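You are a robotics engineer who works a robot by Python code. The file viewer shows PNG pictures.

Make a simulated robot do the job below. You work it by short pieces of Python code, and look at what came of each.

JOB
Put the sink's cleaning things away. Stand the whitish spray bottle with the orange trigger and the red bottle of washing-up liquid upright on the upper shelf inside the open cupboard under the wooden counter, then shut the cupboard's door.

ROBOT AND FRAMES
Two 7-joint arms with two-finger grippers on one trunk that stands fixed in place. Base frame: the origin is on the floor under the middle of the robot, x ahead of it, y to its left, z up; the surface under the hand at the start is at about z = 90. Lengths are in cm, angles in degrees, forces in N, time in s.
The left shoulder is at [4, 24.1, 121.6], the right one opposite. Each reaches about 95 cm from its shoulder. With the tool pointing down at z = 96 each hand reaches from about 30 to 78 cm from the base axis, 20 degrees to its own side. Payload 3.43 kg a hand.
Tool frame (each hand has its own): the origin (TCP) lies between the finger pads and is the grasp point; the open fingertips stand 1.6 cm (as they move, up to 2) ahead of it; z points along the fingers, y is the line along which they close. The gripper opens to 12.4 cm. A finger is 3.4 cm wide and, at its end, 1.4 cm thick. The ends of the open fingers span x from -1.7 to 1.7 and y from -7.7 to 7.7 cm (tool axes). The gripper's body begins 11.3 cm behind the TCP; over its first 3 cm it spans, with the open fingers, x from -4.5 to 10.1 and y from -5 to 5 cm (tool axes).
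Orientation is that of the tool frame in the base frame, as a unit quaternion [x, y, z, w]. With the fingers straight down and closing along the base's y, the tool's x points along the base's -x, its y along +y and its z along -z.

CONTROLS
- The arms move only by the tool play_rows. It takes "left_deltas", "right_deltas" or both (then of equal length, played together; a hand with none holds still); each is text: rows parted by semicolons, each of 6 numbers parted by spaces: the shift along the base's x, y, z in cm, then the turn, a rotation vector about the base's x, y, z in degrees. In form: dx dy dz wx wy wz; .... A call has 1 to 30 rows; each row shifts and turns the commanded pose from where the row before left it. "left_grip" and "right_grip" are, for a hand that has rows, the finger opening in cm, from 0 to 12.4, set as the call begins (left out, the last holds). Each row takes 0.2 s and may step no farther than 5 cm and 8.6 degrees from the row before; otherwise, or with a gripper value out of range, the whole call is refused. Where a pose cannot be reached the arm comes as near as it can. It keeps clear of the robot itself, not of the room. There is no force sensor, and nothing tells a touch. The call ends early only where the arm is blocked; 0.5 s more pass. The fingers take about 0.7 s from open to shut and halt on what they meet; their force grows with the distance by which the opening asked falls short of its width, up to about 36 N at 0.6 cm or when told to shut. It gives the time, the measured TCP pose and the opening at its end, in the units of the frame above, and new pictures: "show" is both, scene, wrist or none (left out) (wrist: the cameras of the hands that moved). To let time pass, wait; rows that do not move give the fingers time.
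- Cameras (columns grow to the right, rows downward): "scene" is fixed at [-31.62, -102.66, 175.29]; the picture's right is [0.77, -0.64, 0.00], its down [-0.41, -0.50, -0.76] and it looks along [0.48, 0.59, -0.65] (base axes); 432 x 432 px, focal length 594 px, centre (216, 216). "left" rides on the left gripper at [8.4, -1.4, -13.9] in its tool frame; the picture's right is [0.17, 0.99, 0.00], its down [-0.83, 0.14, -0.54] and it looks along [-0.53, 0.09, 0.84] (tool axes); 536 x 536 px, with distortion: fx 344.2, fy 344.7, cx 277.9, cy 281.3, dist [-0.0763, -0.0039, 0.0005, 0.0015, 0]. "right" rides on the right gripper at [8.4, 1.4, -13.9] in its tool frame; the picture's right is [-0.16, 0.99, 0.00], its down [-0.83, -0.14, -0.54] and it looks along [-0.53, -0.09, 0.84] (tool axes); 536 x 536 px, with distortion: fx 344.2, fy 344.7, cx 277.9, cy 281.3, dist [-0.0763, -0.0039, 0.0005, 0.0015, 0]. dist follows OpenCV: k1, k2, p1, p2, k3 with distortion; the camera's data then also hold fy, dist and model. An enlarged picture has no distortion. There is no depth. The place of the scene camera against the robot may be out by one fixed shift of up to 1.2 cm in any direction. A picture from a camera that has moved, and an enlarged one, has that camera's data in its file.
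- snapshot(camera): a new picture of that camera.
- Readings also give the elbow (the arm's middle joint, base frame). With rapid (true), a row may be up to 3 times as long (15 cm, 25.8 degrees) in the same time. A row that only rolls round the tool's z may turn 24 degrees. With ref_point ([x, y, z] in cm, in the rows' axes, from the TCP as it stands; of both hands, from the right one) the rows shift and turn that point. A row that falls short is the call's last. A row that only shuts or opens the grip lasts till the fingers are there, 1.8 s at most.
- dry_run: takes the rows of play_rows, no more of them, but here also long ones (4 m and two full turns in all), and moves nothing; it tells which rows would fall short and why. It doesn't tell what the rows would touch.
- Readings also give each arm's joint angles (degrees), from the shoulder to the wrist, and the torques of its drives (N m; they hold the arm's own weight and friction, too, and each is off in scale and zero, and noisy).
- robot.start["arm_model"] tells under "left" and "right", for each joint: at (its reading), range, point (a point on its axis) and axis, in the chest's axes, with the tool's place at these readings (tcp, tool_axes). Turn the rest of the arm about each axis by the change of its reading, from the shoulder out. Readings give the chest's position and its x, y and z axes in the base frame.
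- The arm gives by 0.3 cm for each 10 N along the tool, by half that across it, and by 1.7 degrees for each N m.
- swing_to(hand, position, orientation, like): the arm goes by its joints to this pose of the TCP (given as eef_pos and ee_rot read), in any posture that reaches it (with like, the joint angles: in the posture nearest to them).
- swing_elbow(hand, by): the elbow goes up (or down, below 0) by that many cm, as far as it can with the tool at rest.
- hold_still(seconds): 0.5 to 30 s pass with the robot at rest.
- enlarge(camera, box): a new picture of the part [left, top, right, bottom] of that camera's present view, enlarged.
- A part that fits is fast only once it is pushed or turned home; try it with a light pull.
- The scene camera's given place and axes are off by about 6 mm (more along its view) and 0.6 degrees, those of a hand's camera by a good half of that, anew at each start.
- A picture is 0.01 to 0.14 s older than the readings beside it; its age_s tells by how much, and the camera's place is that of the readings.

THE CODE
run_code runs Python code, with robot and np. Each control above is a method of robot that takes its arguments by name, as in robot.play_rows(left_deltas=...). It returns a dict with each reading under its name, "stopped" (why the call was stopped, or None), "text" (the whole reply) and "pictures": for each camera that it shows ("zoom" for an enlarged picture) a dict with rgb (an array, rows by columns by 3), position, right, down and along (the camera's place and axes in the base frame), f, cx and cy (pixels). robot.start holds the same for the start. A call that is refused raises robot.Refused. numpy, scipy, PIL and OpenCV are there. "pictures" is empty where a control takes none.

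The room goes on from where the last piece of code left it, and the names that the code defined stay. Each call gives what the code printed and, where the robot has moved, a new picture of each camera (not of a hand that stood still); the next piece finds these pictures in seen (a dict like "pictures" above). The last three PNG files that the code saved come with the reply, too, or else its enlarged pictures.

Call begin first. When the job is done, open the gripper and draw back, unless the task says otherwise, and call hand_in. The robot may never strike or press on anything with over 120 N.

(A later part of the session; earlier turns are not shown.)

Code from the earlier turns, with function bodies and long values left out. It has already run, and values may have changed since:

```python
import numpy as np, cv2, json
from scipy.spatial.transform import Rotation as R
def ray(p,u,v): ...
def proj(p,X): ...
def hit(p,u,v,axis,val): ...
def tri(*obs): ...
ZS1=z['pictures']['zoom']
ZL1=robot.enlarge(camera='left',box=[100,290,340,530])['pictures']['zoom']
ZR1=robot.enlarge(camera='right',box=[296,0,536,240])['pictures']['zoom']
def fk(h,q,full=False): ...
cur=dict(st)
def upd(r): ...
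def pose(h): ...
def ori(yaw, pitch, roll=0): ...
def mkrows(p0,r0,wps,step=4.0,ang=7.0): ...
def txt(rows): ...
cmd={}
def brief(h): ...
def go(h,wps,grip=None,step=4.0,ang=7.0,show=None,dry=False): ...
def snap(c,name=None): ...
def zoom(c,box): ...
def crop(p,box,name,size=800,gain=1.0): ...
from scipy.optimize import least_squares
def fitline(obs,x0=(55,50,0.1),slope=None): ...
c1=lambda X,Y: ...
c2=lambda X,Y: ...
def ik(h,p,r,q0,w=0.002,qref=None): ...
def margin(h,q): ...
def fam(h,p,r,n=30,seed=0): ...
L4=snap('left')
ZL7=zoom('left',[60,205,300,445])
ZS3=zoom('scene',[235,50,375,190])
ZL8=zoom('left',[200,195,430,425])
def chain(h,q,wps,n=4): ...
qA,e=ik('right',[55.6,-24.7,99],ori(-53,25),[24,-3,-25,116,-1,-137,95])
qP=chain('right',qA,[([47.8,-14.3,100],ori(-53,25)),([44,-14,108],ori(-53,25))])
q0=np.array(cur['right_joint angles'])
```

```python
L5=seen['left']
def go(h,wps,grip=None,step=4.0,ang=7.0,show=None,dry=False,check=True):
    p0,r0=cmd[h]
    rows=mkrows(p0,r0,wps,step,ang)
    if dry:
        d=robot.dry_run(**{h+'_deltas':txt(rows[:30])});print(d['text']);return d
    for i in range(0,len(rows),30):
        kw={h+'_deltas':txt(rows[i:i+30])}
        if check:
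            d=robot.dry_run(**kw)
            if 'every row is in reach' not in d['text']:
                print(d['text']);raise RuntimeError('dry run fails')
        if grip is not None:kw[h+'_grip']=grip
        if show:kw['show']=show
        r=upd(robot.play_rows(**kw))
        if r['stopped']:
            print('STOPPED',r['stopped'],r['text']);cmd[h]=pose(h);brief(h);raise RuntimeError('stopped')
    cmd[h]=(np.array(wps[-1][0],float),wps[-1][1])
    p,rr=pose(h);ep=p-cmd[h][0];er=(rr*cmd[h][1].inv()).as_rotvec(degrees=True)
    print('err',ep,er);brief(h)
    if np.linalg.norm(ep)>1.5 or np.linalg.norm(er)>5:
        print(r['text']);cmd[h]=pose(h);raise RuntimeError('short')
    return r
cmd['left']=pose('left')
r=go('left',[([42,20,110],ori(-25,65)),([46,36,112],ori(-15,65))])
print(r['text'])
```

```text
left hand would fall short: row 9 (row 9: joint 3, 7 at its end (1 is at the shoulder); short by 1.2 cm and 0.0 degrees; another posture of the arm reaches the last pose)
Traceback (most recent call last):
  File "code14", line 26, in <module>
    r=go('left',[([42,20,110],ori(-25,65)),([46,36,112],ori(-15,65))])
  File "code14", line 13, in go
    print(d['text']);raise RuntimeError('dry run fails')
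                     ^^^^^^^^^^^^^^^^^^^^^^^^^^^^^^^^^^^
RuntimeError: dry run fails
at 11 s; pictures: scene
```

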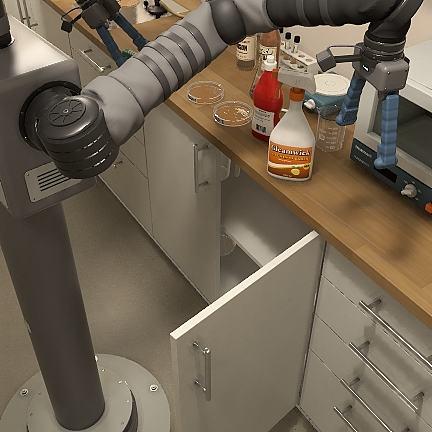

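```python
for w in ([([42,20,110],ori(-15,65)),([46,34,110],ori(10,65))],[([42,20,110],ori(-15,65)),([46,29,110],ori(-10,62))]):
    go('left',w,dry=True)
    chain('left',np.array(cur['left_joint angles']),w)
```

```text
every row is in reach
[ 42.  20. 110.] [ 150   52 -134  140 -105   69 -134] elb [ 18.  52. 141.] wr [ 32.  23. 132.] m 4 e 0.00
[ 46.  34. 110.] [ 157   65 -146  132 -115   83 -136] elb [ 13.  57. 136.] wr [ 36.  32. 132.] m 1 e 0.00
every row is in reach
[ 42.  20. 110.] [ 150   52 -134  140 -105   69 -134] elb [ 18.  52. 141.] wr [ 32.  23. 132.] m 4 e 0.00
[ 46.  29. 110.] [ 155   65 -145  134 -110   72 -147] elb [ 14.  56. 136.] wr [ 35.  31. 132.] m 2 e 0.00
at 11 s; pictures: scene
```

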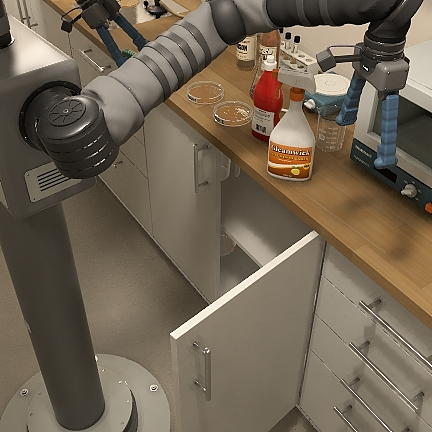

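```python
go('left',[([42,20,110],ori(-15,65)),([46,29,110],ori(-10,62))])
W=[q0,[88,-10,50,102,14,80,70],[70,-8,25,112,8,15,75],[52,-6,-5,120,0,-50,80],[36,-4,-20,124,-4,-110,85],[22,-2,-28,128,-8,-140,95]]
def showpath(h,W,n=3):
    for a,b in zip(W[:-1],W[1:]):
        for s in np.linspace(0,1,n+1)[1:]:
            q=np.array(a)+(np.array(b)-np.array(a))*s;t,T,P,_=fk(h,q,True)
            print('%.1f'%s,t.round(0),'cam',(t+T@[9,0,-14]).round(0),'wr',P[5].round(0),'elb',P[3].round(0),'z',T[:,2],'x',T[:,0])
showpath('right',W)
```

```text
err [ 0.04  0.19 -0.12] [-0.31  0.37 -0.02]
left tcp [ 46.04  29.19 109.88] yaw -10.7 pitch 62.3 gap 12.39 q [139.1, 71.1, -124.9, 133.8, -116.6, 84.0, -152.5] elb [14.66, 57.59, 131.15] tq [11.87, -9.75, 7.65, -2.81, -0.46, -0.41, 0.21] t 13.4
0.3 [ 36. -57. 121.] cam [ 32. -50. 135.] wr [ 44. -50. 143.] elb [ 40. -20. 129.] z [-0.31 -0.3  -0.9 ] x [-0.91  0.37  0.19]
0.7 [ 29. -61. 128.] cam [ 29. -50. 140.] wr [ 43. -48. 143.] elb [ 40. -20. 125.] z [-0.56 -0.52 -0.64] x [-0.82  0.43  0.37]
1.0 [ 25. -62. 137.] cam [ 28. -48. 146.] wr [ 42. -46. 144.] elb [ 41. -20. 122.] z [-0.71 -0.65 -0.26] x [-0.67  0.53  0.52]
0.3 [ 25. -59. 148.] cam [ 30. -44. 151.] wr [ 42. -43. 143.] elb [ 41. -20. 119.] z [-0.7  -0.68  0.19] x [-0.46  0.65  0.61]
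0.7 [ 29. -54. 157.] cam [ 34. -39. 154.] wr [ 42. -39. 143.] elb [ 40. -20. 115.] z [-0.53 -0.61  0.59] x [-0.22  0.77  0.6 ]
1.0 [ 36. -46. 163.] cam [ 40. -32. 155.] wr [ 42. -35. 142.] elb [ 39. -20. 112.] z [-0.23 -0.46  0.86] x [0.01 0.88 0.48]
0.3 [ 46. -37. 163.] cam [ 46. -24. 152.] wr [ 43. -30. 140.] elb [ 38. -20. 108.] z [ 0.14 -0.28  0.95] x [0.2  0.95 0.25]
0.7 [ 55. -27. 159.] cam [ 51. -17. 146.] wr [ 43. -24. 137.] elb [ 37. -20. 105.] z [ 0.49 -0.12  0.86] x [ 0.31  0.95 -0.04]
1.0 [ 61. -20. 150.] cam [ 53. -11. 138.] wr [ 42. -19. 134.] elb [ 35. -20. 102.] z [ 0.77 -0.05  0.64] x [ 0.33  0.88 -0.33]
0.3 [ 65. -19. 139.] cam [ 54. -10. 129.] wr [ 42. -16. 131.] elb [ 33. -20.  99.] z [ 0.93 -0.11  0.35] x [ 0.3   0.78 -0.55]
0.7 [ 65. -20. 128.] cam [ 53. -10. 121.] wr [ 41. -14. 127.] elb [ 30. -20.  96.] z [ 0.97 -0.24  0.06] x [ 0.2   0.66 -0.73]
1.0 [ 62. -22. 119.] cam [ 50. -11. 114.] wr [ 40. -12. 123.] elb [ 28. -20.  94.] z [ 0.9  -0.41 -0.18] x [ 0.06  0.51 -0.86]
0.3 [ 59. -23. 114.] cam [ 48. -12. 110.] wr [ 39. -11. 121.] elb [ 26. -21.  92.] z [ 0.81 -0.51 -0.28] x [-0.01  0.47 -0.89]
0.7 [ 55. -25. 109.] cam [ 45. -12. 106.] wr [ 38. -10. 118.] elb [ 23. -21.  90.] z [ 0.71 -0.61 -0.35] x [-0.09  0.42 -0.91]
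1.0 [ 51. -26. 106.] cam [ 41. -13. 103.] wr [ 36.  -9. 115.] elb [ 20. -21.  89.] z [ 0.59 -0.71 -0.38] x [-0.16  0.36 -0.92]
at 13 s; pictures: scene, left
```

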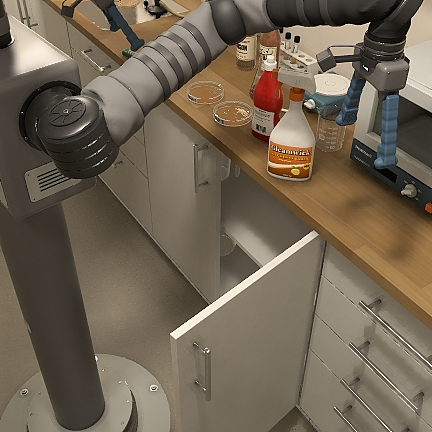

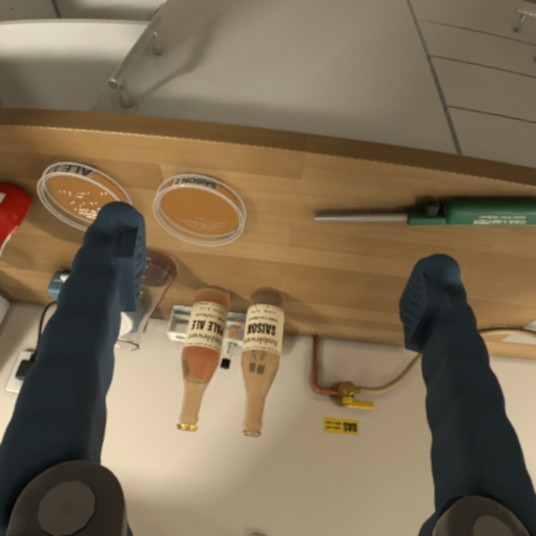

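```python
L6=seen['left']
def swing(h,q):
    t,T=fk(h,q)
    r=upd(robot.swing_to(hand=h,position=[float(x) for x in t],orientation=[float(x) for x in R.from_matrix(T).as_quat()],like=[float(x) for x in q]))
    cmd[h]=(t,R.from_matrix(T));print('stopped',r['stopped'],'err',pose(h)[0]-t);brief(h)
    if r['stopped'] or np.abs(np.array(cur[h+'_joint angles'])-q).max()>25:
        print(r['text']);raise RuntimeError('swing off')
    return r
for q in W[1:4]:swing('right',np.array(q,float))
w=[([52,-22,137],ori(-40,-15)),([44,-20,124],ori(-50,0)),([43,-15,110],ori(-53,15)),([47.8,-14.3,100],ori(-53,25))]
chain('right',np.array(cur['right_joint angles']),w)
go('right',w,dry=True)
```

```text
stopped None err [-0.02 -0.04 -0.12]
right tcp [ 24.54 -61.87 137.11] yaw -137.6 pitch 15.2 gap 12.41 q [115.9, -21.3, 84.9, 101.7, -22.0, 68.7, 108.5] elb [35.52, -13.71, 137.15] tq [15.26, -0.86, -5.06, -4.24, -1.26, -0.81, -0.11] t 15.7
clock: 15.7
left_eef_pos: [46.01, 29.16, 109.86]
left_ee_rot: [0.084, 0.967, -0.022, 0.239]
left_finger_gap: 12.39
left_joint angles: [139.1, 71.0, -124.9, 133.9, -116.7, 84.1, -152.3]
left_joint torques: [13.08, -8.91, 7.59, -3.32, -0.52, -0.45, 0.08]
left_elbow: [15.1, 58.01, 131.36]
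right_eef_pos: [24.54, -61.87, 137.11]
right_ee_rot: [0.106, 0.787, -0.466, -0.39]
right_finger_gap: 12.41
right_joint angles: [115.9, -21.3, 84.9, 101.7, -22.0, 68.7, 108.5]
right_joint torques: [15.26, -0.86, -5.06, -4.24, -1.26, -0.81, -0.11]
right_elbow: [35.52, -13.71, 137.15]
chest position: [0.07, 0.04, 121.55]
chest axes: [[1.0, 0.0, 0.0], [0.0, 1.0, 0.0], [0.0, 0.0, 1.0]]
Traceback (most recent call last):
  File "code17", line 10, in <module>
    for q in W[1:4]:swing('right',np.array(q,float))
                    ~~~~~^^^^^^^^^^^^^^^^^^^^^^^^^^^
  File "code17", line 8, in swing
    print(r['text']);raise RuntimeError('swing off')
                     ^^^^^^^^^^^^^^^^^^^^^^^^^^^^^^^
RuntimeError: swing off
at 16 s; pictures: scene, right
```

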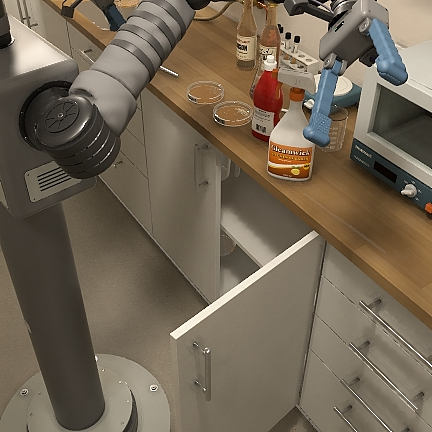

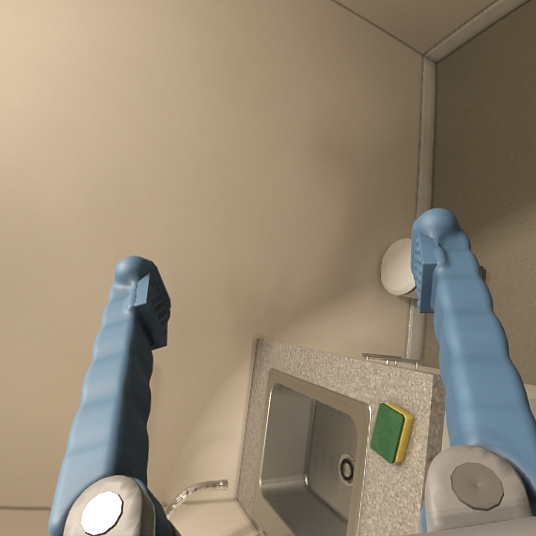

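```python
def swing(h,q,tol=60):
    q=np.array(q,float);t,T=fk(h,q)
    r=upd(robot.swing_to(hand=h,position=[float(x) for x in t],orientation=[float(x) for x in R.from_matrix(T).as_quat()],like=[float(x) for x in q]))
    cmd[h]=(t,R.from_matrix(T));print('stopped',r['stopped'],'err',pose(h)[0]-t);brief(h)
    if r['stopped'] or np.abs(np.array(cur[h+'_joint angles'])-q).max()>tol:
        raise RuntimeError('swing off')
    return r
for q in W[2:4]:swing('right',q)
w=[([52,-22,137],ori(-40,-15)),([44,-20,124],ori(-50,0)),([43,-15,110],ori(-53,15)),([47.8,-14.3,100],ori(-53,25))]
chain('right',np.array(cur['right_joint angles']),w)
go('right',w,dry=True)
```

```text
Traceback (most recent call last):
  File "code18", line 9, in <module>
    for q in W[2:4]:swing('right',q)
                    ~~~~~^^^^^^^^^^^
  File "code18", line 4, in swing
    r=upd(robot.swing_to(hand=h,position=[float(x) for x in t],orientation=[float(x) for x in R.from_matrix(T).as_quat()],like=[float(x) for x in q]))
          ~~~~~~~~~~~~~~^^^^^^^^^^^^^^^^^^^^^^^^^^^^^^^^^^^^^^^^^^^^^^^^^^^^^^^^^^^^^^^^^^^^^^^^^^^^^^^^^^^^^^^^^^^^^^^^^^^^^^^^^^^^^^^^^^^^^^^^^^^^^
Refused: it found no way there; nothing moved
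at 16 s; pictures: scene
```

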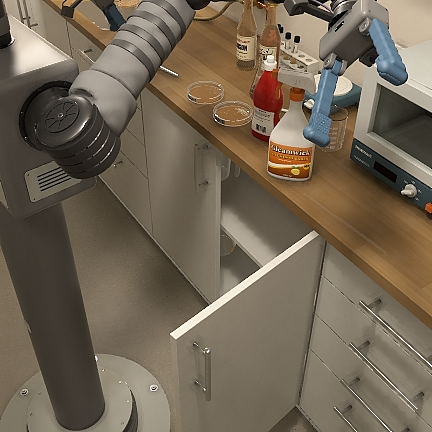

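```python
qc=np.array(cur['right_joint angles'])
qT,e=ik('right',[52,-22,140],ori(-40,-18),[40,-4,-20,124,-4,-100,85]);print(qT,e)
showpath('right',[qc,qT],n=8)
showpath('right',[qc,W[3]],n=8)
done=False
for q in (W[3],qT):
    try:
        swing('right',q);done=True;break
    except robot.Refused as ex:print('refused',ex)
```

```text
[  57.25    3.03  -35.38  128.25  -18.16 -121.67   57.96] 0.0003402769752918555
0.1 [ 22. -65. 149.] cam [ 27. -49. 153.] wr [ 38. -47. 146.] elb [ 38. -15. 134.] z [-0.66 -0.75  0.1 ] x [-0.51  0.54  0.67]
0.2 [ 23. -63. 160.] cam [ 28. -47. 160.] wr [ 35. -45. 149.] elb [ 39. -17. 130.] z [-0.5  -0.74  0.44] x [-0.21  0.6   0.77]
0.4 [ 28. -57. 168.] cam [ 32. -41. 164.] wr [ 34. -40. 151.] elb [ 40. -18. 126.] z [-0.24 -0.67  0.7 ] x [0.17 0.68 0.71]
0.5 [ 35. -48. 171.] cam [ 39. -34. 164.] wr [ 33. -34. 151.] elb [ 41. -20. 122.] z [ 0.07 -0.57  0.82] x [0.53 0.71 0.46]
0.6 [ 43. -40. 169.] cam [ 45. -27. 159.] wr [ 34. -27. 150.] elb [ 40. -21. 118.] z [ 0.37 -0.5   0.78] x [0.77 0.64 0.05]
0.8 [ 50. -32. 162.] cam [ 48. -21. 149.] wr [ 35. -20. 146.] elb [ 40. -22. 113.] z [ 0.6  -0.48  0.64] x [ 0.8   0.44 -0.42]
0.9 [ 53. -26. 151.] cam [ 48. -17. 138.] wr [ 35. -13. 140.] elb [ 38. -23. 108.] z [ 0.72 -0.52  0.46] x [ 0.6   0.13 -0.79]
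1.0 [ 52. -22. 140.] cam [ 44. -15. 127.] wr [ 34.  -7. 132.] elb [ 36. -24. 104.] z [ 0.73 -0.61  0.31] x [ 0.24 -0.2  -0.95]
0.1 [ 23. -64. 144.] cam [ 28. -49. 149.] wr [ 40. -46. 144.] elb [ 38. -15. 133.] z [-0.69 -0.72 -0.01] x [-0.58  0.55  0.6 ]
0.2 [ 24. -64. 151.] cam [ 29. -48. 153.] wr [ 39. -45. 145.] elb [ 39. -16. 129.] z [-0.62 -0.75  0.25] x [-0.45  0.59  0.67]
0.4 [ 27. -61. 157.] cam [ 31. -45. 157.] wr [ 39. -43. 145.] elb [ 40. -17. 125.] z [-0.47 -0.72  0.51] x [-0.27  0.67  0.69]
0.5 [ 32. -55. 163.] cam [ 36. -40. 158.] wr [ 39. -40. 145.] elb [ 40. -17. 120.] z [-0.27 -0.64  0.72] x [-0.07  0.76  0.65]
0.6 [ 40. -48. 165.] cam [ 41. -33. 158.] wr [ 40. -35. 144.] elb [ 40. -18. 115.] z [-0.01 -0.52  0.85] x [0.12 0.85 0.52]
0.8 [ 48. -39. 164.] cam [ 46. -26. 154.] wr [ 41. -30. 142.] elb [ 39. -19. 111.] z [ 0.27 -0.37  0.89] x [0.28 0.91 0.29]
0.9 [ 55. -29. 159.] cam [ 51. -18. 147.] wr [ 42. -24. 139.] elb [ 37. -19. 106.] z [ 0.54 -0.2   0.81] x [ 0.36  0.93 -0.  ]
1.0 [ 61. -20. 150.] cam [ 53. -11. 138.] wr [ 42. -19. 134.] elb [ 35. -20. 102.] z [ 0.77 -0.05  0.64] x [ 0.33  0.88 -0.33]
refused it found no way there; nothing moved
refused it found no way there; nothing moved
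at 16 s; pictures: scene
```

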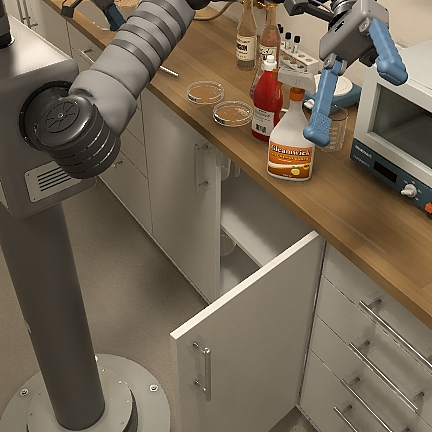

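```python
r=upd(robot.swing_elbow(hand='right',by=-20));print(r['stopped']);brief('right')
def jwps(h,q1,n=8):
    qa=np.array(cur[h+'_joint angles']);out=[]
    for s in np.linspace(0,1,n+1)[1:]:
        t,T=fk(h,qa+(np.array(q1)-qa)*s);out.append((t,R.from_matrix(T)))
    return out
qc=np.array(cur['right_joint angles'])
q1=qc.copy();q1[5]=25
showpath('right',[qc,q1],n=4)
go('right',jwps('right',q1),dry=True)
```

```text
None
right tcp [ 24.55 -61.83 137.12] yaw -137.5 pitch 15.1 gap 12.41 q [80.2, -2.1, 39.1, 101.8, 21.5, 90.7, 57.0] elb [40.68, -24.91, 117.54] tq [16.56, 1.9, -3.38, 0.92, -0.56, -1.05, -0.11] t 17.5
0.2 [ 24. -63. 143.] cam [ 30. -48. 149.] wr [ 42. -46. 144.] elb [ 41. -25. 118.] z [-0.73 -0.69 -0.01] x [-0.53  0.55  0.65]
0.5 [ 26. -63. 149.] cam [ 32. -48. 153.] wr [ 42. -46. 144.] elb [ 41. -25. 118.] z [-0.67 -0.7   0.23] x [-0.36  0.58  0.73]
0.8 [ 28. -63. 154.] cam [ 35. -48. 155.] wr [ 42. -46. 144.] elb [ 41. -25. 118.] z [-0.56 -0.7   0.44] x [-0.17  0.62  0.77]
1.0 [ 33. -63. 159.] cam [ 38. -47. 157.] wr [ 42. -46. 144.] elb [ 41. -25. 118.] z [-0.38 -0.68  0.62] x [0.02 0.67 0.75]
every row is in reach
at 17 s; pictures: scene
```

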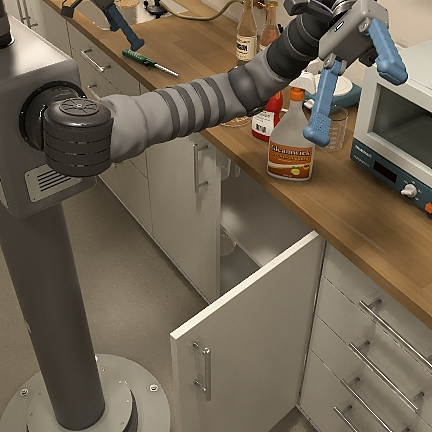

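```python
go('right',jwps('right',q1))
qc=np.array(cur['right_joint angles'])
q2=qc.copy();q2[5]=-30
showpath('right',[qc,q2],n=4)
go('right',jwps('right',q2),dry=True)
```

```text
err [0.   0.18 0.04] [ 0.06 -0.16 -0.14]
right tcp [ 32.66 -62.34 158.84] yaw -119.6 pitch -38.2 gap 12.41 q [75.5, 4.5, 31.6, 101.5, 41.0, 32.2, 38.8] elb [40.27, -28.56, 115.03] tq [17.66, 2.12, -2.16, 2.99, -0.19, -0.89, -0.15] t 21.1
0.2 [ 37. -60. 162.] cam [ 42. -45. 157.] wr [ 42. -46. 144.] elb [ 40. -29. 115.] z [-0.23 -0.6   0.77] x [0.2  0.74 0.64]
0.5 [ 41. -58. 165.] cam [ 45. -44. 157.] wr [ 42. -46. 144.] elb [ 40. -29. 115.] z [-0.04 -0.5   0.86] x [0.36 0.8  0.48]
0.8 [ 46. -56. 166.] cam [ 48. -42. 156.] wr [ 42. -46. 144.] elb [ 40. -29. 115.] z [ 0.17 -0.4   0.9 ] x [0.47 0.84 0.29]
1.0 [ 52. -53. 165.] cam [ 51. -41. 153.] wr [ 42. -46. 144.] elb [ 40. -29. 115.] z [ 0.38 -0.31  0.87] x [0.53 0.85 0.07]
every row is in reach
at 21 s; pictures: scene, right
```

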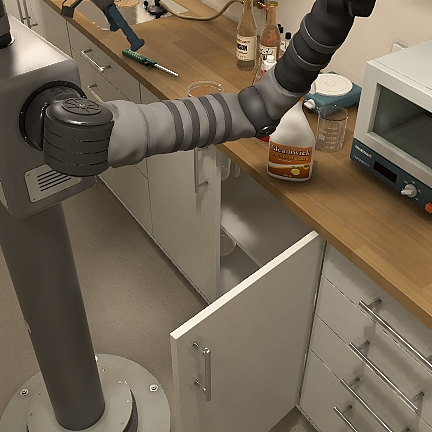

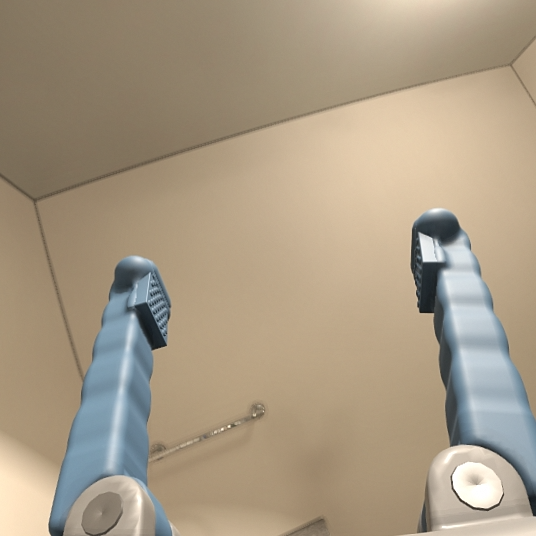

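```python
go('right',jwps('right',q2,n=12))
qc=np.array(cur['right_joint angles'])
```

```text
err [ 0.16 -0.02 -0.19] [-0.04 -0.09  0.09]
right tcp [ 51.85 -53.24 164.78] yaw -38.7 pitch -60.6 gap 12.41 q [75.5, 4.3, 31.8, 101.3, 41.7, -29.7, 37.8] elb [39.99, -28.3, 114.74] tq [18.49, 2.67, -1.71, 3.96, 0.2, 0.26, -0.05] t 24.1
at 24 s; pictures: scene, right
```

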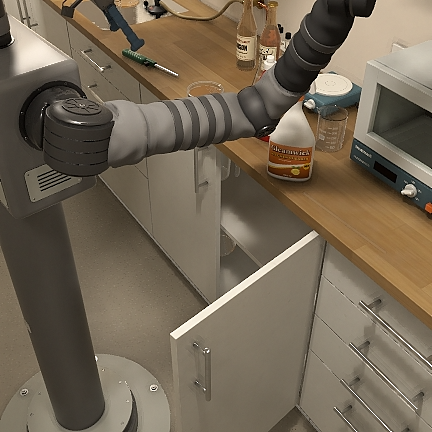

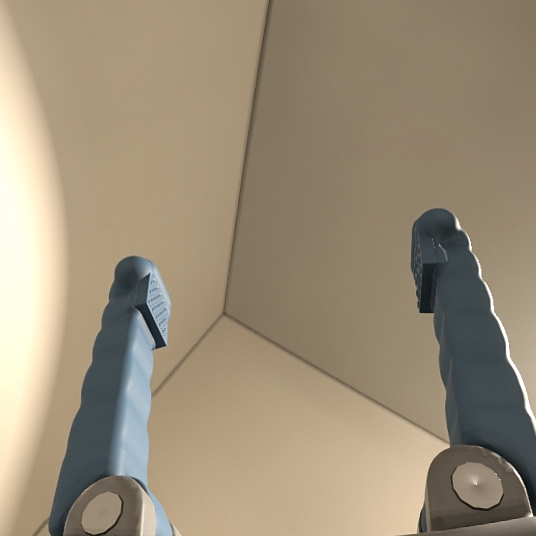

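```python
qT,e=ik('right',[52,-22,140],ori(-40,-18),[45,-6,-15,124,-4,-100,70],qref=[45,-10,-10,124,-10,-100,60],w=0.01);print(qT,e)
showpath('right',[qc,qT],n=6)
go('right',jwps('right',qT,n=12),dry=True)
```

```text
[  52.83   -3.78  -30.58  128.25  -28.11 -110.17   47.56] 0.006307366937156373
0.2 [ 58. -43. 163.] cam [ 55. -34. 149.] wr [ 43. -39. 144.] elb [ 40. -27. 113.] z [ 0.6  -0.17  0.78] x [ 0.61  0.73 -0.31]
0.3 [ 62. -35. 159.] cam [ 56. -28. 145.] wr [ 43. -32. 143.] elb [ 39. -26. 111.] z [ 0.76 -0.14  0.63] x [ 0.6   0.53 -0.6 ]
0.5 [ 63. -29. 154.] cam [ 56. -24. 140.] wr [ 42. -25. 142.] elb [ 38. -24. 108.] z [ 0.85 -0.2   0.49] x [ 0.53  0.29 -0.8 ]
0.7 [ 62. -26. 149.] cam [ 53. -21. 135.] wr [ 40. -18. 139.] elb [ 37. -23. 106.] z [ 0.87 -0.32  0.39] x [ 0.43  0.07 -0.9 ]
0.8 [ 58. -23. 144.] cam [ 49. -18. 131.] wr [ 38. -12. 136.] elb [ 36. -21. 104.] z [ 0.82 -0.47  0.33] x [ 0.33 -0.1  -0.94]
1.0 [ 52. -22. 140.] cam [ 44. -15. 127.] wr [ 34.  -7. 132.] elb [ 35. -20. 102.] z [ 0.73 -0.61  0.31] x [ 0.24 -0.2  -0.95]
every row is in reach
at 24 s; pictures: scene
```

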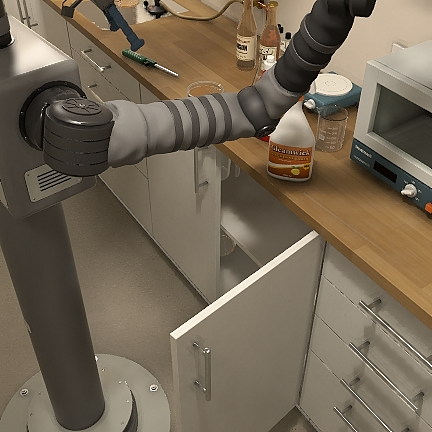

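```python
go('right',jwps('right',qT,n=12))
w=[([44,-20,124],ori(-50,0)),([43,-15,110],ori(-53,15)),([46,-12,101],ori(-53,25))]
chain('right',np.array(cur['right_joint angles']),w)
go('right',w,dry=True)
```

```text
err [ 0.02 -0.14  0.04] [-0.34  0.01 -0.27]
right tcp [ 52.02 -22.14 140.04] yaw -40.2 pitch -18.2 gap 12.41 q [48.6, -11.6, -25.8, 128.1, -37.4, -97.8, 37.7] elb [32.48, -15.49, 100.22] tq [14.9, -2.81, 2.24, 3.27, -0.35, 0.72, -0.07] t 29.0
[ 44. -20. 124.] [  26  -20  -39  134  -55 -114   51] elb [ 21. -10.  92.] wr [ 28.  -1. 124.] m 3 e 0.00
[ 43. -15. 110.] [  12  -22  -44  125  -49 -128   78] elb [13. -8. 90.] wr [ 29.   4. 116.] m 1 e 0.00
[ 46. -12. 101.] [  10  -22  -40  116  -35 -133   94] elb [12. -9. 89.] wr [ 33.   6. 111.] m 1 e 0.00
right hand would fall short: row 8, 9, 10, 11, 12 (row 8: the arm would meet the robot's body; short by 1.1 cm and 1.0 degrees; no clear posture reaches the last pose from here; it does with the tool turned by [4.0, -5.0, 14.0] degrees about the base axes)
at 29 s; pictures: scene, right
```

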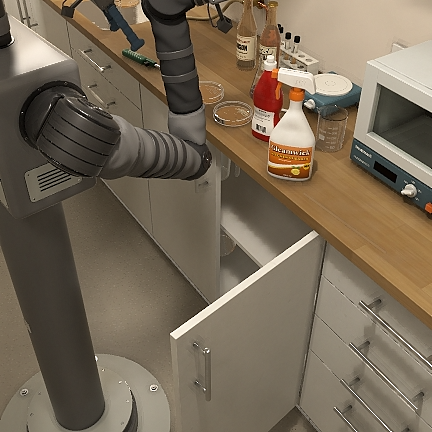

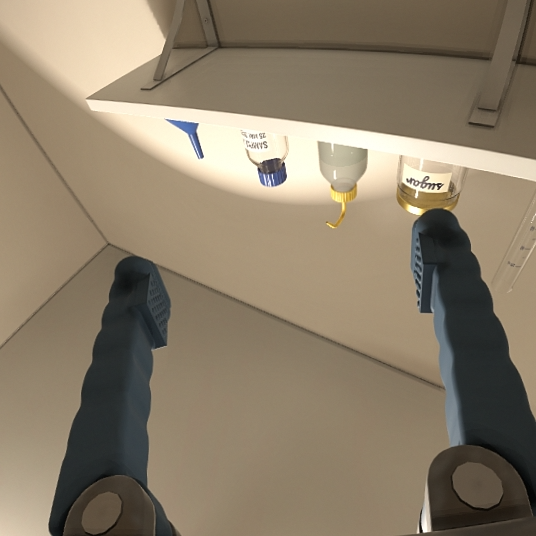

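```python
def dry(h,wps):
    p0,r0=cmd[h];rows=mkrows(p0,r0,wps,step=100,ang=170)
    d=robot.dry_run(**{h+'_deltas':txt(rows)});return d['text']
for pit in (15,20):
  for y1,y2 in ((-40,-50),(-35,-45),(-45,-53)):
    C=np.array([55.6,-24.7,99.3]);a=np.array([np.cos(np.radians(-48)),np.sin(np.radians(-48)),0])
    w=[([45,-20,126],ori(y1,-5)),(C-12*a+[0,0,12],ori(y1,8)),(C-12*a,ori(y1,pit)),(C,ori(y2,pit)),(C+[0,0,3],ori(y2,pit)),([43,-24,102],ori(y1,pit)),([42,-24,85],ori(-30,pit)),([43,-24,66],ori(-15,pit)),([50,-26,64],ori(-6,pit)),([66,-28,61],ori(-6,pit))]
    print(pit,y1,y2,dry('right',w))
```

```text
15 -40 -50 every row is in reach
15 -35 -45 right hand would fall short: row 6 (row 6: joint 4 at its end (1 is at the shoulder); short by 0.5 cm and 0.0 degrees; another posture of the arm reaches the last pose)
15 -45 -53 every row is in reach
20 -40 -50 every row is in reach
20 -35 -45 right hand would fall short: row 6 (row 6: joint 4 at its end (1 is at the shoulder); short by 1.2 cm and 1.0 degrees; another posture of the arm reaches the last pose)
20 -45 -53 every row is in reach
at 29 s; pictures: scene
```

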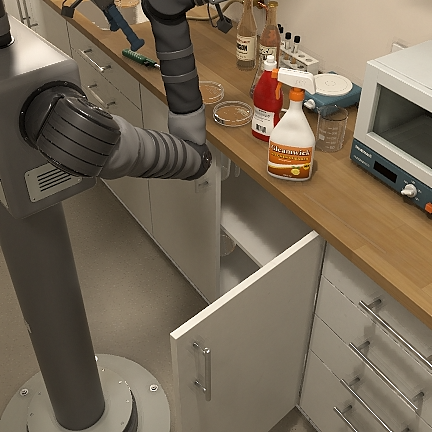

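```python
C=np.array([55.6,-24.7,99.3]);a=np.array([np.cos(np.radians(-50)),np.sin(np.radians(-50)),0])
go('right',[([45,-20,126],ori(-45,-5))])
go('right',[(C-12*a+[0,0,12],ori(-45,8))])
R1=snap('right','R1')
go('right',[(C-12*a,ori(-46,20))])
R2=snap('right')
```

```text
err [-0.13  0.03  0.1 ] [ 0.19  0.1  -0.11]
right tcp [ 44.87 -19.97 126.1 ] yaw -45.1 pitch -4.8 gap 12.41 q [32.2, -12.0, -41.3, 136.1, -44.1, -119.5, 53.6] elb [24.68, -14.27, 92.84] tq [11.44, -5.25, 2.54, 4.46, -0.48, 0.57, -0.09] t 30.4
err [-0.18 -0.03 -0.09] [-0.24 -0.01  0.1 ]
right tcp [ 47.71 -15.54 111.21] yaw -44.9 pitch 7.8 gap 12.41 q [22.7, -7.4, -46.8, 125.5, -29.2, -135.5, 85.6] elb [19.91, -16.92, 89.07] tq [10.34, -6.2, 2.87, 7.99, -0.75, -0.05, -0.15] t 31.8
err [-0.2  -0.01 -0.12] [-0.21 -0.09  0.03]
right tcp [ 47.69 -15.52  99.18] yaw -46.0 pitch 19.8 gap 12.41 q [11.9, -6.9, -43.1, 120.8, -23.3, -133.7, 97.5] elb [13.77, -17.68, 86.88] tq [8.38, -6.43, 2.0, 9.94, -0.93, -0.06, -0.09] t 33.0
at 33 s; pictures: scene, right, R1.png
```

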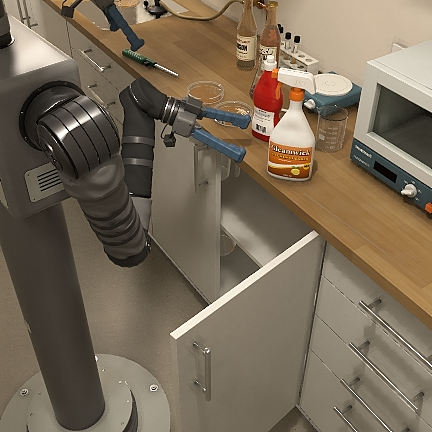

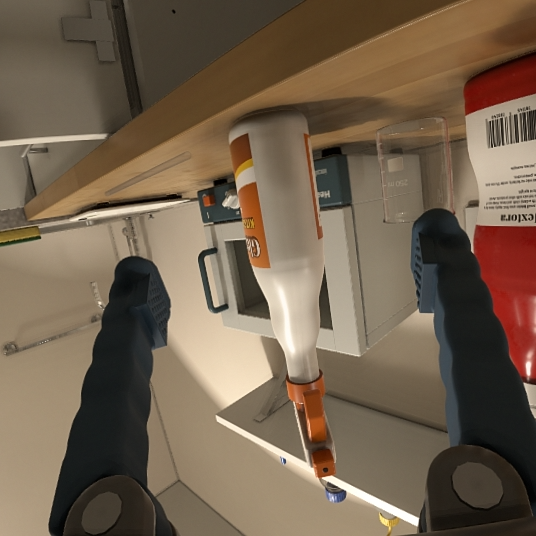

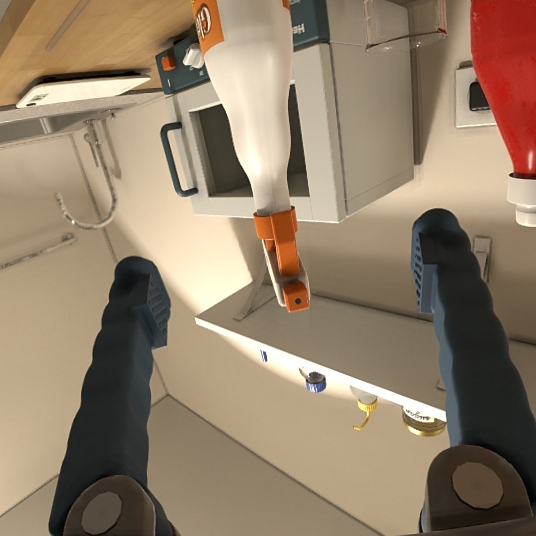

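```python
print('nozzle',tri((R1,298,300),(R2,326,470),(ZL7,189,487),(ZS3,115,72)),tri((R1,298,300),(R2,326,470)))
print('collar',tri((R1,276,225),(R2,306,388),(ZS3,191,136),(ZL7,227,403)))
print(R2['position'])
for u,v in((233,160),(311,150),(256,267),(323,250)):
    o,d=ray(R2,u,v);print(np.degrees(np.arctan2(d[1],d[0])), hit(R2,u,v,1,-24.7))
print('base near',hit(R2,275,109,1,-20.8))
print('red base',hit(R2,490,72,0,61.5))
print(proj(R2,[[55.6,-24.7,90.3],[55.6,-24.7,99.3],[55.5,-24.7,112]]))
ZR2=zoom('right',[190,80,370,280])
```

```text
nozzle (array([ 52.4 , -19.65, 116.2 ]), [0.27, 0.29, 0.51, 0.31]) (array([ 52.26, -19.1 , 115.86]), [0.02, 0.02])
collar (array([ 55.69, -24.3 , 112.13]), [0.21, 0.31, 0.4, 0.29])
[37.85 -3.14 96.28]
-55.31701659088935 [ 52.77 -24.7   92.57]
-42.84059180181398 [ 61.1  -24.7   92.05]
-54.588388180844106 [ 53.18 -24.7  100.68]
-43.06360863356726 [ 60.92 -24.7  100.92]
base near [ 54.03 -20.8   90.13]
red base [ 61.5  -10.23  90.5 ]
[[258.36 128.28]
 [276.62 243.59]
 [298.09 384.47]]
at 33 s; pictures: 080_zoom.png
```

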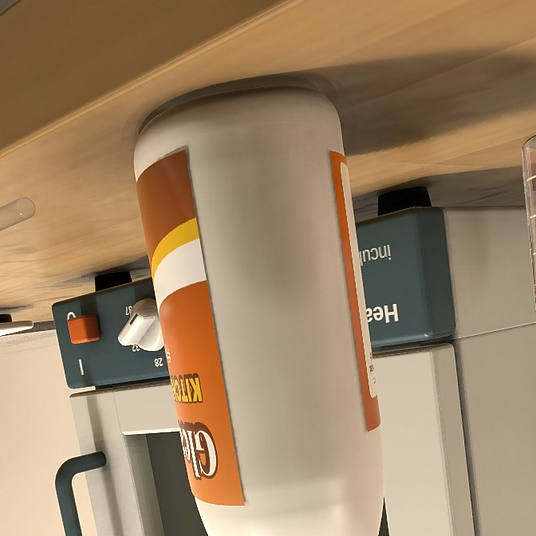

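```python
C=np.array([55.9,-24.3,99.0])
go('right',[([52.0,-19.4,99.1],ori(-50,20)),(C,ori(-53,20))],step=2,ang=3)
R3=snap('right')
ZS4=zoom('scene',[190,50,350,210])
```

```text
err [ 0.04 -0.04  0.06] [-0.14  0.17  0.09]
right tcp [ 55.94 -24.34  99.06] yaw -53.0 pitch 20.0 gap 12.41 q [20.5, -2.1, -29.2, 111.6, -17.9, -126.6, 95.8] elb [19.49, -21.3, 88.36] tq [13.0, -2.85, 2.68, 11.26, -1.0, -0.01, -0.13] t 34.9
at 35 s; pictures: scene, right, 084_zoom.png
```

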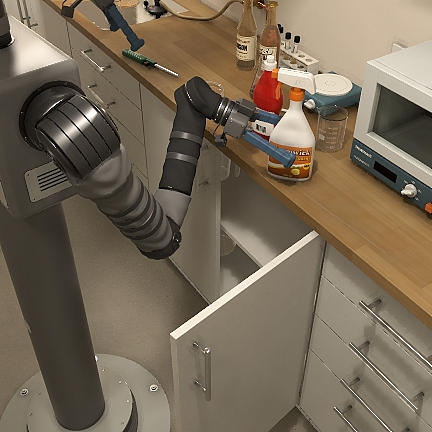

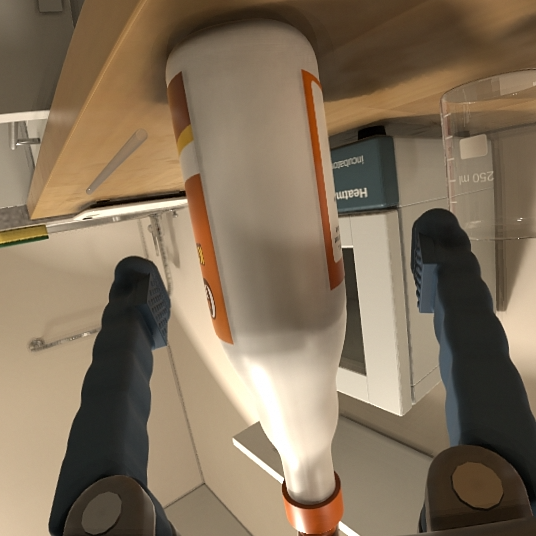

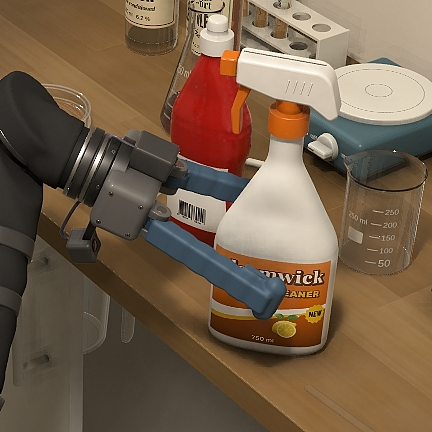

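```python
def totool(h,X):
    p,r=pose(h);return r.inv().apply(np.array(X)-p)
def hit_tool(h,pic,u,v,ax,val):
    p,r=pose(h);o,d=ray(pic,u,v);o=r.inv().apply(o-p);d=r.inv().apply(d);return o+d*(val-o[ax])/d[ax]
p,r=pose('right');hd=np.array([np.cos(np.radians(-53)),np.sin(np.radians(-53)),0]);lf=np.array([-hd[1],hd[0],0])
def hit_h(pic,u,v,depth,p,hd):
    o,d=ray(pic,u,v);t=(depth-(o-p)@hd)/(d@hd);X=o+t*d;return np.array([(X-p)@hd,(X-p)@np.array([-hd[1],hd[0],0]),X[2]])
for dep in(-3.5,-2.5,-1.5):
    print(dep,[hit_h(R3,u,v,dep,p,hd) for u,v in((200,280),(343,260),(168,80),(322,85))])
print('label corners',tri((R3,233,345),(ZR2,245,505)),tri((R3,331,290),(ZR2,365,431)),tri((R3,181,72),(ZR2,187,147)),tri((R3,302,70),(ZR2,330,151)))
for X in (tri((R3,233,345),(ZR2,245,505),(ZL7,240,178))[0],tri((R3,331,290),(ZR2,365,431),(ZL7,307,168))[0]):print((X-p)@hd,(X-p)@lf,X[2])
X=tri((R3,313,505),(R2,306,388),(R1,276,225))[0];print('collar',X,(X-p)@hd,(X-p)@lf)
```

```text
-3.5 [array([-3.5 , -2.53, 98.14]), array([-3.5 ,  2.8 , 98.15]), array([-3.5 , -2.31, 91.1 ]), array([-3.5 ,  2.82, 92.21])]
-2.5 [array([-2.5 , -2.85, 98.32]), array([-2.5 ,  2.91, 98.33]), array([-2.5 , -2.61, 90.71]), array([-2.5 ,  2.93, 91.91])]
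-1.5 [array([-1.5 , -3.18, 98.51]), array([-1.5 ,  3.02, 98.52]), array([-1.5 , -2.92, 90.32]), array([-1.5 ,  3.04, 91.61])]
label corners (array([ 51.85, -21.18, 100.29]), [0.03, 0.03]) (array([ 55.26, -19.8 ,  99.04]), [0.02, 0.02]) (array([ 51.74, -21.  ,  91.59]), [0.03, 0.03]) (array([ 54.88, -19.36,  92.02]), [0.02, 0.02])
-5.119365630779061 -1.4763791987149115 100.27
-4.907482242928926 1.9951486248741706 98.91
collar [ 55.66 -23.91 112.14] -0.5119214758029099 0.03516251714213773
at 35 s; pictures: none, as the robot has not moved
```

```python
def grip(h,g,n=4):
    r=upd(robot.play_rows(**{h+'_deltas':'; '.join(['0 0 0 0 0 0']*n),h+'_grip':g}));print(r['stopped']);brief(h);return r
C=np.array([55.75,-24.0,99.0])
go('right',[(C,ori(-53,20))],grip=8.0)
grip('right',7.0,2)
grip('right',4.0,4)
R4=snap('right','R4');pg=pose('right')
go('right',[(C+[0,0,2.5],ori(-53,20))],step=0.8)
R5=snap('right')
ZS5=zoom('scene',[190,40,350,200])
```

```text
err [-0.05  0.09  0.01] [-0.14  0.17  0.09]
right tcp [ 55.7  -23.91  99.01] yaw -53.0 pitch 20.0 gap 8.04 q [20.2, -2.4, -29.6, 111.8, -18.2, -126.8, 95.9] elb [18.98, -21.02, 88.45] tq [12.27, -3.83, 2.22, 11.06, -1.15, -0.18, -0.13] t 35.9
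None
right tcp [ 55.7  -23.91  99.01] yaw -53.0 pitch 20.0 gap 7.04 q [20.2, -2.4, -29.6, 111.8, -18.2, -126.8, 95.9] elb [18.98, -21.02, 88.45] tq [12.62, -3.37, 2.14, 10.65, -1.13, -0.11, -0.13] t 36.9
None
right tcp [ 55.72 -23.92  99.02] yaw -52.9 pitch 20.0 gap 5.59 q [20.2, -2.4, -29.5, 111.7, -18.3, -126.8, 95.9] elb [18.98, -21.02, 88.45] tq [12.96, -3.98, 1.6, 10.41, -0.6, 0.5, -0.04] t 38.3
err [ 0.08 -0.05 -0.19] [-0.1   0.25  0.06]
right tcp [ 55.83 -24.05 101.31] yaw -53.0 pitch 20.1 gap 5.59 q [22.2, -3.9, -28.5, 113.1, -18.1, -128.2, 92.9] elb [20.28, -19.95, 88.68] tq [16.66, -3.05, 2.31, 13.44, -2.88, -0.09, -0.08] t 39.6
at 40 s; pictures: scene, right, R4.png
```

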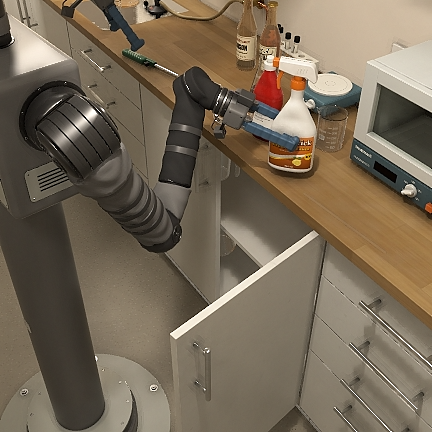

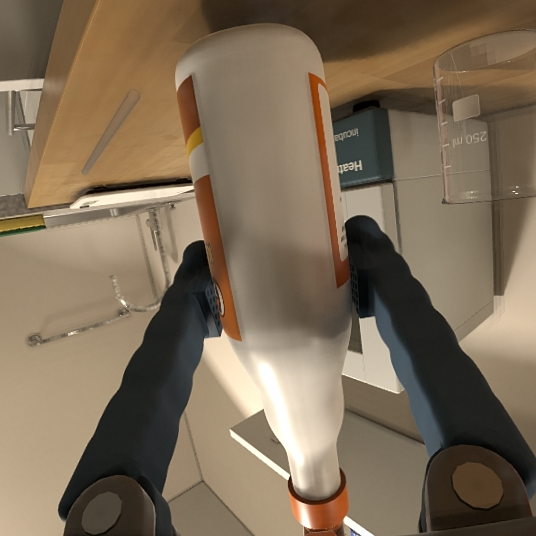

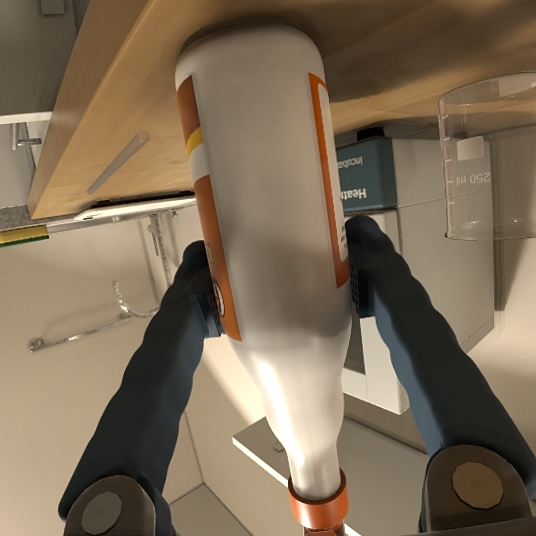

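```python
w=[([43.5,-21,101],ori(-47,20)),([41.8,-21,95],ori(-44,20)),([41.5,-21,85],ori(-35,20)),([41.5,-21,75],ori(-25,20)),([42.5,-21,64],ori(-15,20)),([50,-22,63],ori(-8,20)),([66,-24,62.8],ori(-6,20))]
chain('right',np.array(cur['right_joint angles']),w)
print(dry('right',w))
go('right',w[:1],step=2,ang=4)
```

```text
[ 43.5 -21.  101. ] [   7   -3  -41  134  -23 -135   92] elb [ 11. -20.  86.] wr [ 28.  -4. 109.] m 10 e 0.00
[ 41.8 -21.   95. ] [  -1    5  -44  133  -24 -129   99] elb [  6. -25.  85.] wr [ 25.  -5. 103.] m 11 e 0.00
[ 41.5 -21.   85. ] [  -6   18  -47  126  -25 -114  110] elb [  2. -33.  86.] wr [23. -8. 93.] m 18 e 0.00
[ 41.5 -21.   75. ] [ -6  28 -54 114 -29 -99 120] elb [  2. -39.  88.] wr [ 21. -11.  83.] m 30 e 0.00
[ 42.5 -21.   64. ] [ -1  30 -63  93 -39 -82 132] elb [  5. -40.  88.] wr [ 20. -15.  72.] m 40 e 0.00
[ 50. -22.  63.] [  9  32 -66  86 -40 -69 131] elb [ 11. -41.  90.] wr [ 27. -19.  71.] m 41 e 0.00
[ 66.  -24.   62.8] [ 28  24 -69  60 -41 -49 131] elb [ 21. -37.  92.] wr [ 43. -22.  71.] m 41 e 0.00
every row is in reach
err [ 0.08  0.05 -0.03] [ 0.2   0.07 -0.07]
right tcp [ 43.58 -20.95 100.97] yaw -47.0 pitch 20.2 gap 5.59 q [7.0, -2.8, -40.9, 133.6, -23.4, -135.0, 91.6] elb [10.65, -20.59, 85.67] tq [9.69, -5.01, 1.87, 12.34, -2.6, -0.2, -0.13] t 41.6
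at 42 s; pictures: scene, right
```

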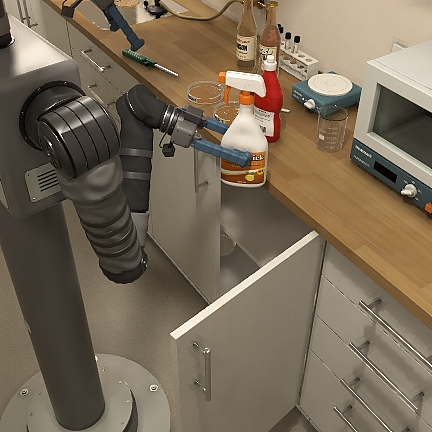

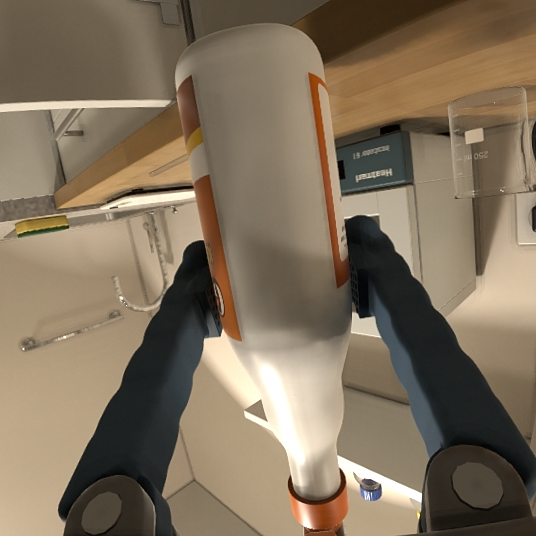

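```python
def swivel(h,q,ang):
    t,T,P,_=fk(h,q,True);S=P[1];Wr=P[5];ax=(Wr-S)/np.linalg.norm(Wr-S);q=np.array(q,float);n=max(1,int(abs(ang)/6))
    for i in range(1,n+1):
        E=S+R.from_rotvec(ax*np.radians(ang*i/n)).apply(P[3]-S)
        def res(x):
            t2,T2,P2,_=fk(h,x,True);return np.r_[t2-t,R.from_matrix(T2@T.T).as_rotvec()*30,(P2[3]-E)*.2]
        q=least_squares(res,q,max_nfev=20).x
    return q
def lowest(h,q):
    t,T,P,_=fk(h,q,True);S=P[1];ax=(P[5]-S)/np.linalg.norm(P[5]-S)
    an=np.arange(-120,120,2.);zs=[R.from_rotvec(ax*np.radians(x)).apply(P[3]-S)[2] for x in an]
    return swivel(h,q,an[np.argmin(zs)])
q=np.array(cur['right_joint angles'])
w=[([41.8,-19,95],ori(-44,20)),([41.5,-18,85],ori(-35,20)),([41.5,-18,75],ori(-25,20)),([42.5,-18,64],ori(-15,20)),([50,-20,63],ori(-8,20)),([58,-22,63],ori(-6,20)),([66,-24,62.8],ori(-6,20))]
for i,x in enumerate(w):
    q=chain('right',q,[x])
    if i in(1,2):
        q=lowest('right',q);print('   low',q.round(0),fk('right',q,True)[2][3].round(0))
```

```text
[ 41.8 -19.   95. ] [   0    2  -46  131  -26 -130  100] elb [  6. -23.  85.] wr [ 25.  -3. 103.] m 13 e 0.00
[ 41.5 -18.   85. ] [  -5   14  -50  123  -26 -116  110] elb [  3. -31.  85.] wr [23. -5. 93.] m 21 e 0.00
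   low [ -10.    9.  -45.  123.  -35. -107.  102.] [ -0. -28.  85.]
[ 41.5 -18.   75. ] [-10  20 -49 112 -37 -92 113] elb [ -0. -34.  86.] wr [21. -8. 83.] m 32 e 0.00
   low [-16.  14. -41. 112. -45. -82. 105.] [ -4. -31.  86.]
[ 42.5 -18.   64. ] [-11  19 -46  92 -54 -69 120] elb [ -0. -34.  86.] wr [ 20. -12.  72.] m 42 e 0.00
[ 50. -20.  63.] [ -1  24 -48  85 -52 -57 119] elb [  6. -37.  87.] wr [ 27. -17.  71.] m 47 e 0.00
[ 58. -22.  63.] [  9  24 -49  75 -50 -48 118] elb [ 12. -37.  88.] wr [ 35. -20.  71.] m 47 e 0.00
[ 66.  -24.   62.8] [ 20  20 -50  60 -53 -40 121] elb [ 18. -34.  89.] wr [ 43. -22.  71.] m 43 e 0.00
at 42 s; pictures: none, as the robot has not moved
```

```python
go('right',[([42,-19,100],ori(-46,20)),([41.8,-18,95],ori(-44,20)),([41.5,-17,85],ori(-35,20))],step=2.5,ang=4)
def elbow(h,by):
    r=upd(robot.swing_elbow(hand=h,by=by));print('elbow',r['stopped']);brief(h);return r
r=elbow('right',-3);print(r['text'][:200])
```

```text
err [-0.11 -0.03 -0.05] [0.11 0.19 0.24]
right tcp [ 41.39 -17.03  84.95] yaw -34.8 pitch 20.2 gap 5.59 q [-4.0, 13.1, -51.4, 122.3, -25.5, -117.9, 111.1] elb [3.56, -29.48, 85.23] tq [6.65, -2.03, 2.94, 16.28, -3.84, -0.94, -0.11] t 44.2
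elbow None
right tcp [ 41.36 -17.04  84.96] yaw -34.9 pitch 20.3 gap 5.59 q [-4.0, 13.2, -51.5, 122.4, -25.6, -117.9, 111.1] elb [3.35, -30.35, 85.36] tq [6.72, -2.17, 2.82, 16.18, -3.76, -1.09, -0.15] t 44.7
clock: 44.7
left_eef_pos: [46.03, 29.15, 109.85]
left_ee_rot: [0.084, 0.967, -0.022, 0.239]
left_finger_gap: 12.39
left_joint angles: [139.1, 71.0, -124.8, 133.9, -116.7, 84.1, -152.3]
left_joint torq
at 45 s; pictures: scene, right
```

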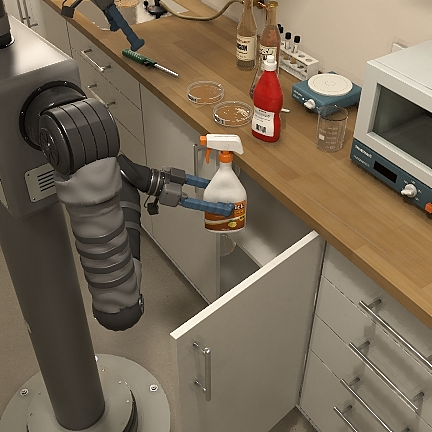

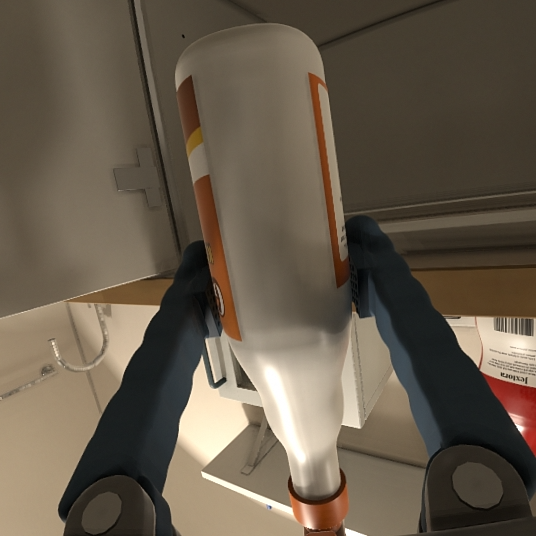

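```python
DH=np.array([48.5,-40.2]);DF=np.array([6.5,-43.0])
def door_d(X):
    d=DF-DH;s=np.clip((X[:2]-DH)@d/(d@d),0,1);c=DH+s*d
    return np.hypot(np.linalg.norm(X[:2]-c),max(0,X[2]-87.3))
def clear(h,q):
    t,T,P,_=fk(h,q,True)
    pts=[P[2]+(P[3]-P[2])*s for s in np.linspace(0,1,6)]+[P[3]+(P[5]-P[3])*s for s in np.linspace(0,1,6)]
    return min(door_d(x) for x in pts)
def sim(h,q,wps,n=4,verbose=False):
    p0,r0=fk(h,q);r0=R.from_matrix(r0);out=[]
    for p1,r1 in wps:
        p1=np.array(p1,float);dr=(r1*r0.inv()).as_rotvec();m=99
        for i in range(1,n+1):
            q,e=ik(h,p0+(p1-p0)*i/n,R.from_rotvec(dr*i/n)*r0,q);m=min(m,clear(h,q))
        out.append((round(float(m),1),fk(h,q,True)[2][3].round(0).tolist(),round(float(e),1)))
        p0,r0=p1,r1
    return q,out
qn=np.array(cur['right_joint angles'])
for y0,ya,yb in((-17,-35,-25),(-12,-35,-25),(-12,-25,-20),(-8,-25,-20),(-8,-10,-10),(-12,-10,-10)):
    w=[([42,y0,75],ori(ya,20)),([43,y0,64],ori(ya,20)),([52,y0-3,63],ori(yb,20)),([66,-24,62.8],ori(yb,20))]
    print(y0,ya,yb,sim('right',qn,w)[1])
```

```text
-17 -35 -25 [(12.6, [3.0, -31.0, 85.0], 0.0), (12.8, [6.0, -29.0, 85.0], 0.0), (9.6, [12.0, -33.0, 87.0], 0.0), (9.8, [22.0, -30.0, 90.0], 0.0)]
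-12 -35 -25 [(14.0, [4.0, -26.0, 85.0], 0.0), (17.0, [7.0, -24.0, 85.0], 0.0), (13.5, [13.0, -29.0, 86.0], 0.0), (12.0, [22.0, -30.0, 90.0], 0.0)]
-12 -25 -20 [(11.8, [5.0, -31.0, 86.0], 0.0), (12.0, [7.0, -29.0, 85.0], 0.0), (11.2, [13.0, -31.0, 87.0], 0.0), (9.9, [22.0, -32.0, 91.0], 0.0)]
-8 -25 -20 [(13.5, [5.0, -28.0, 85.0], 0.0), (15.5, [7.0, -25.0, 85.0], 0.0), (14.5, [14.0, -28.0, 86.0], 0.0), (10.5, [22.0, -32.0, 91.0], 0.0)]
-8 -10 -10 [(8.0, [7.0, -35.0, 87.0], 0.0), (8.4, [9.0, -32.0, 86.0], 0.0), (10.2, [14.0, -32.0, 87.0], 0.0), (7.2, [22.0, -36.0, 92.0], 0.0)]
-12 -10 -10 [(4.5, [6.0, -39.0, 88.0], 0.0), (4.9, [8.0, -35.0, 87.0], 0.0), (7.1, [14.0, -35.0, 88.0], 0.0), (6.4, [22.0, -36.0, 92.0], 0.0)]
at 45 s; pictures: none, as the robot has not moved
```

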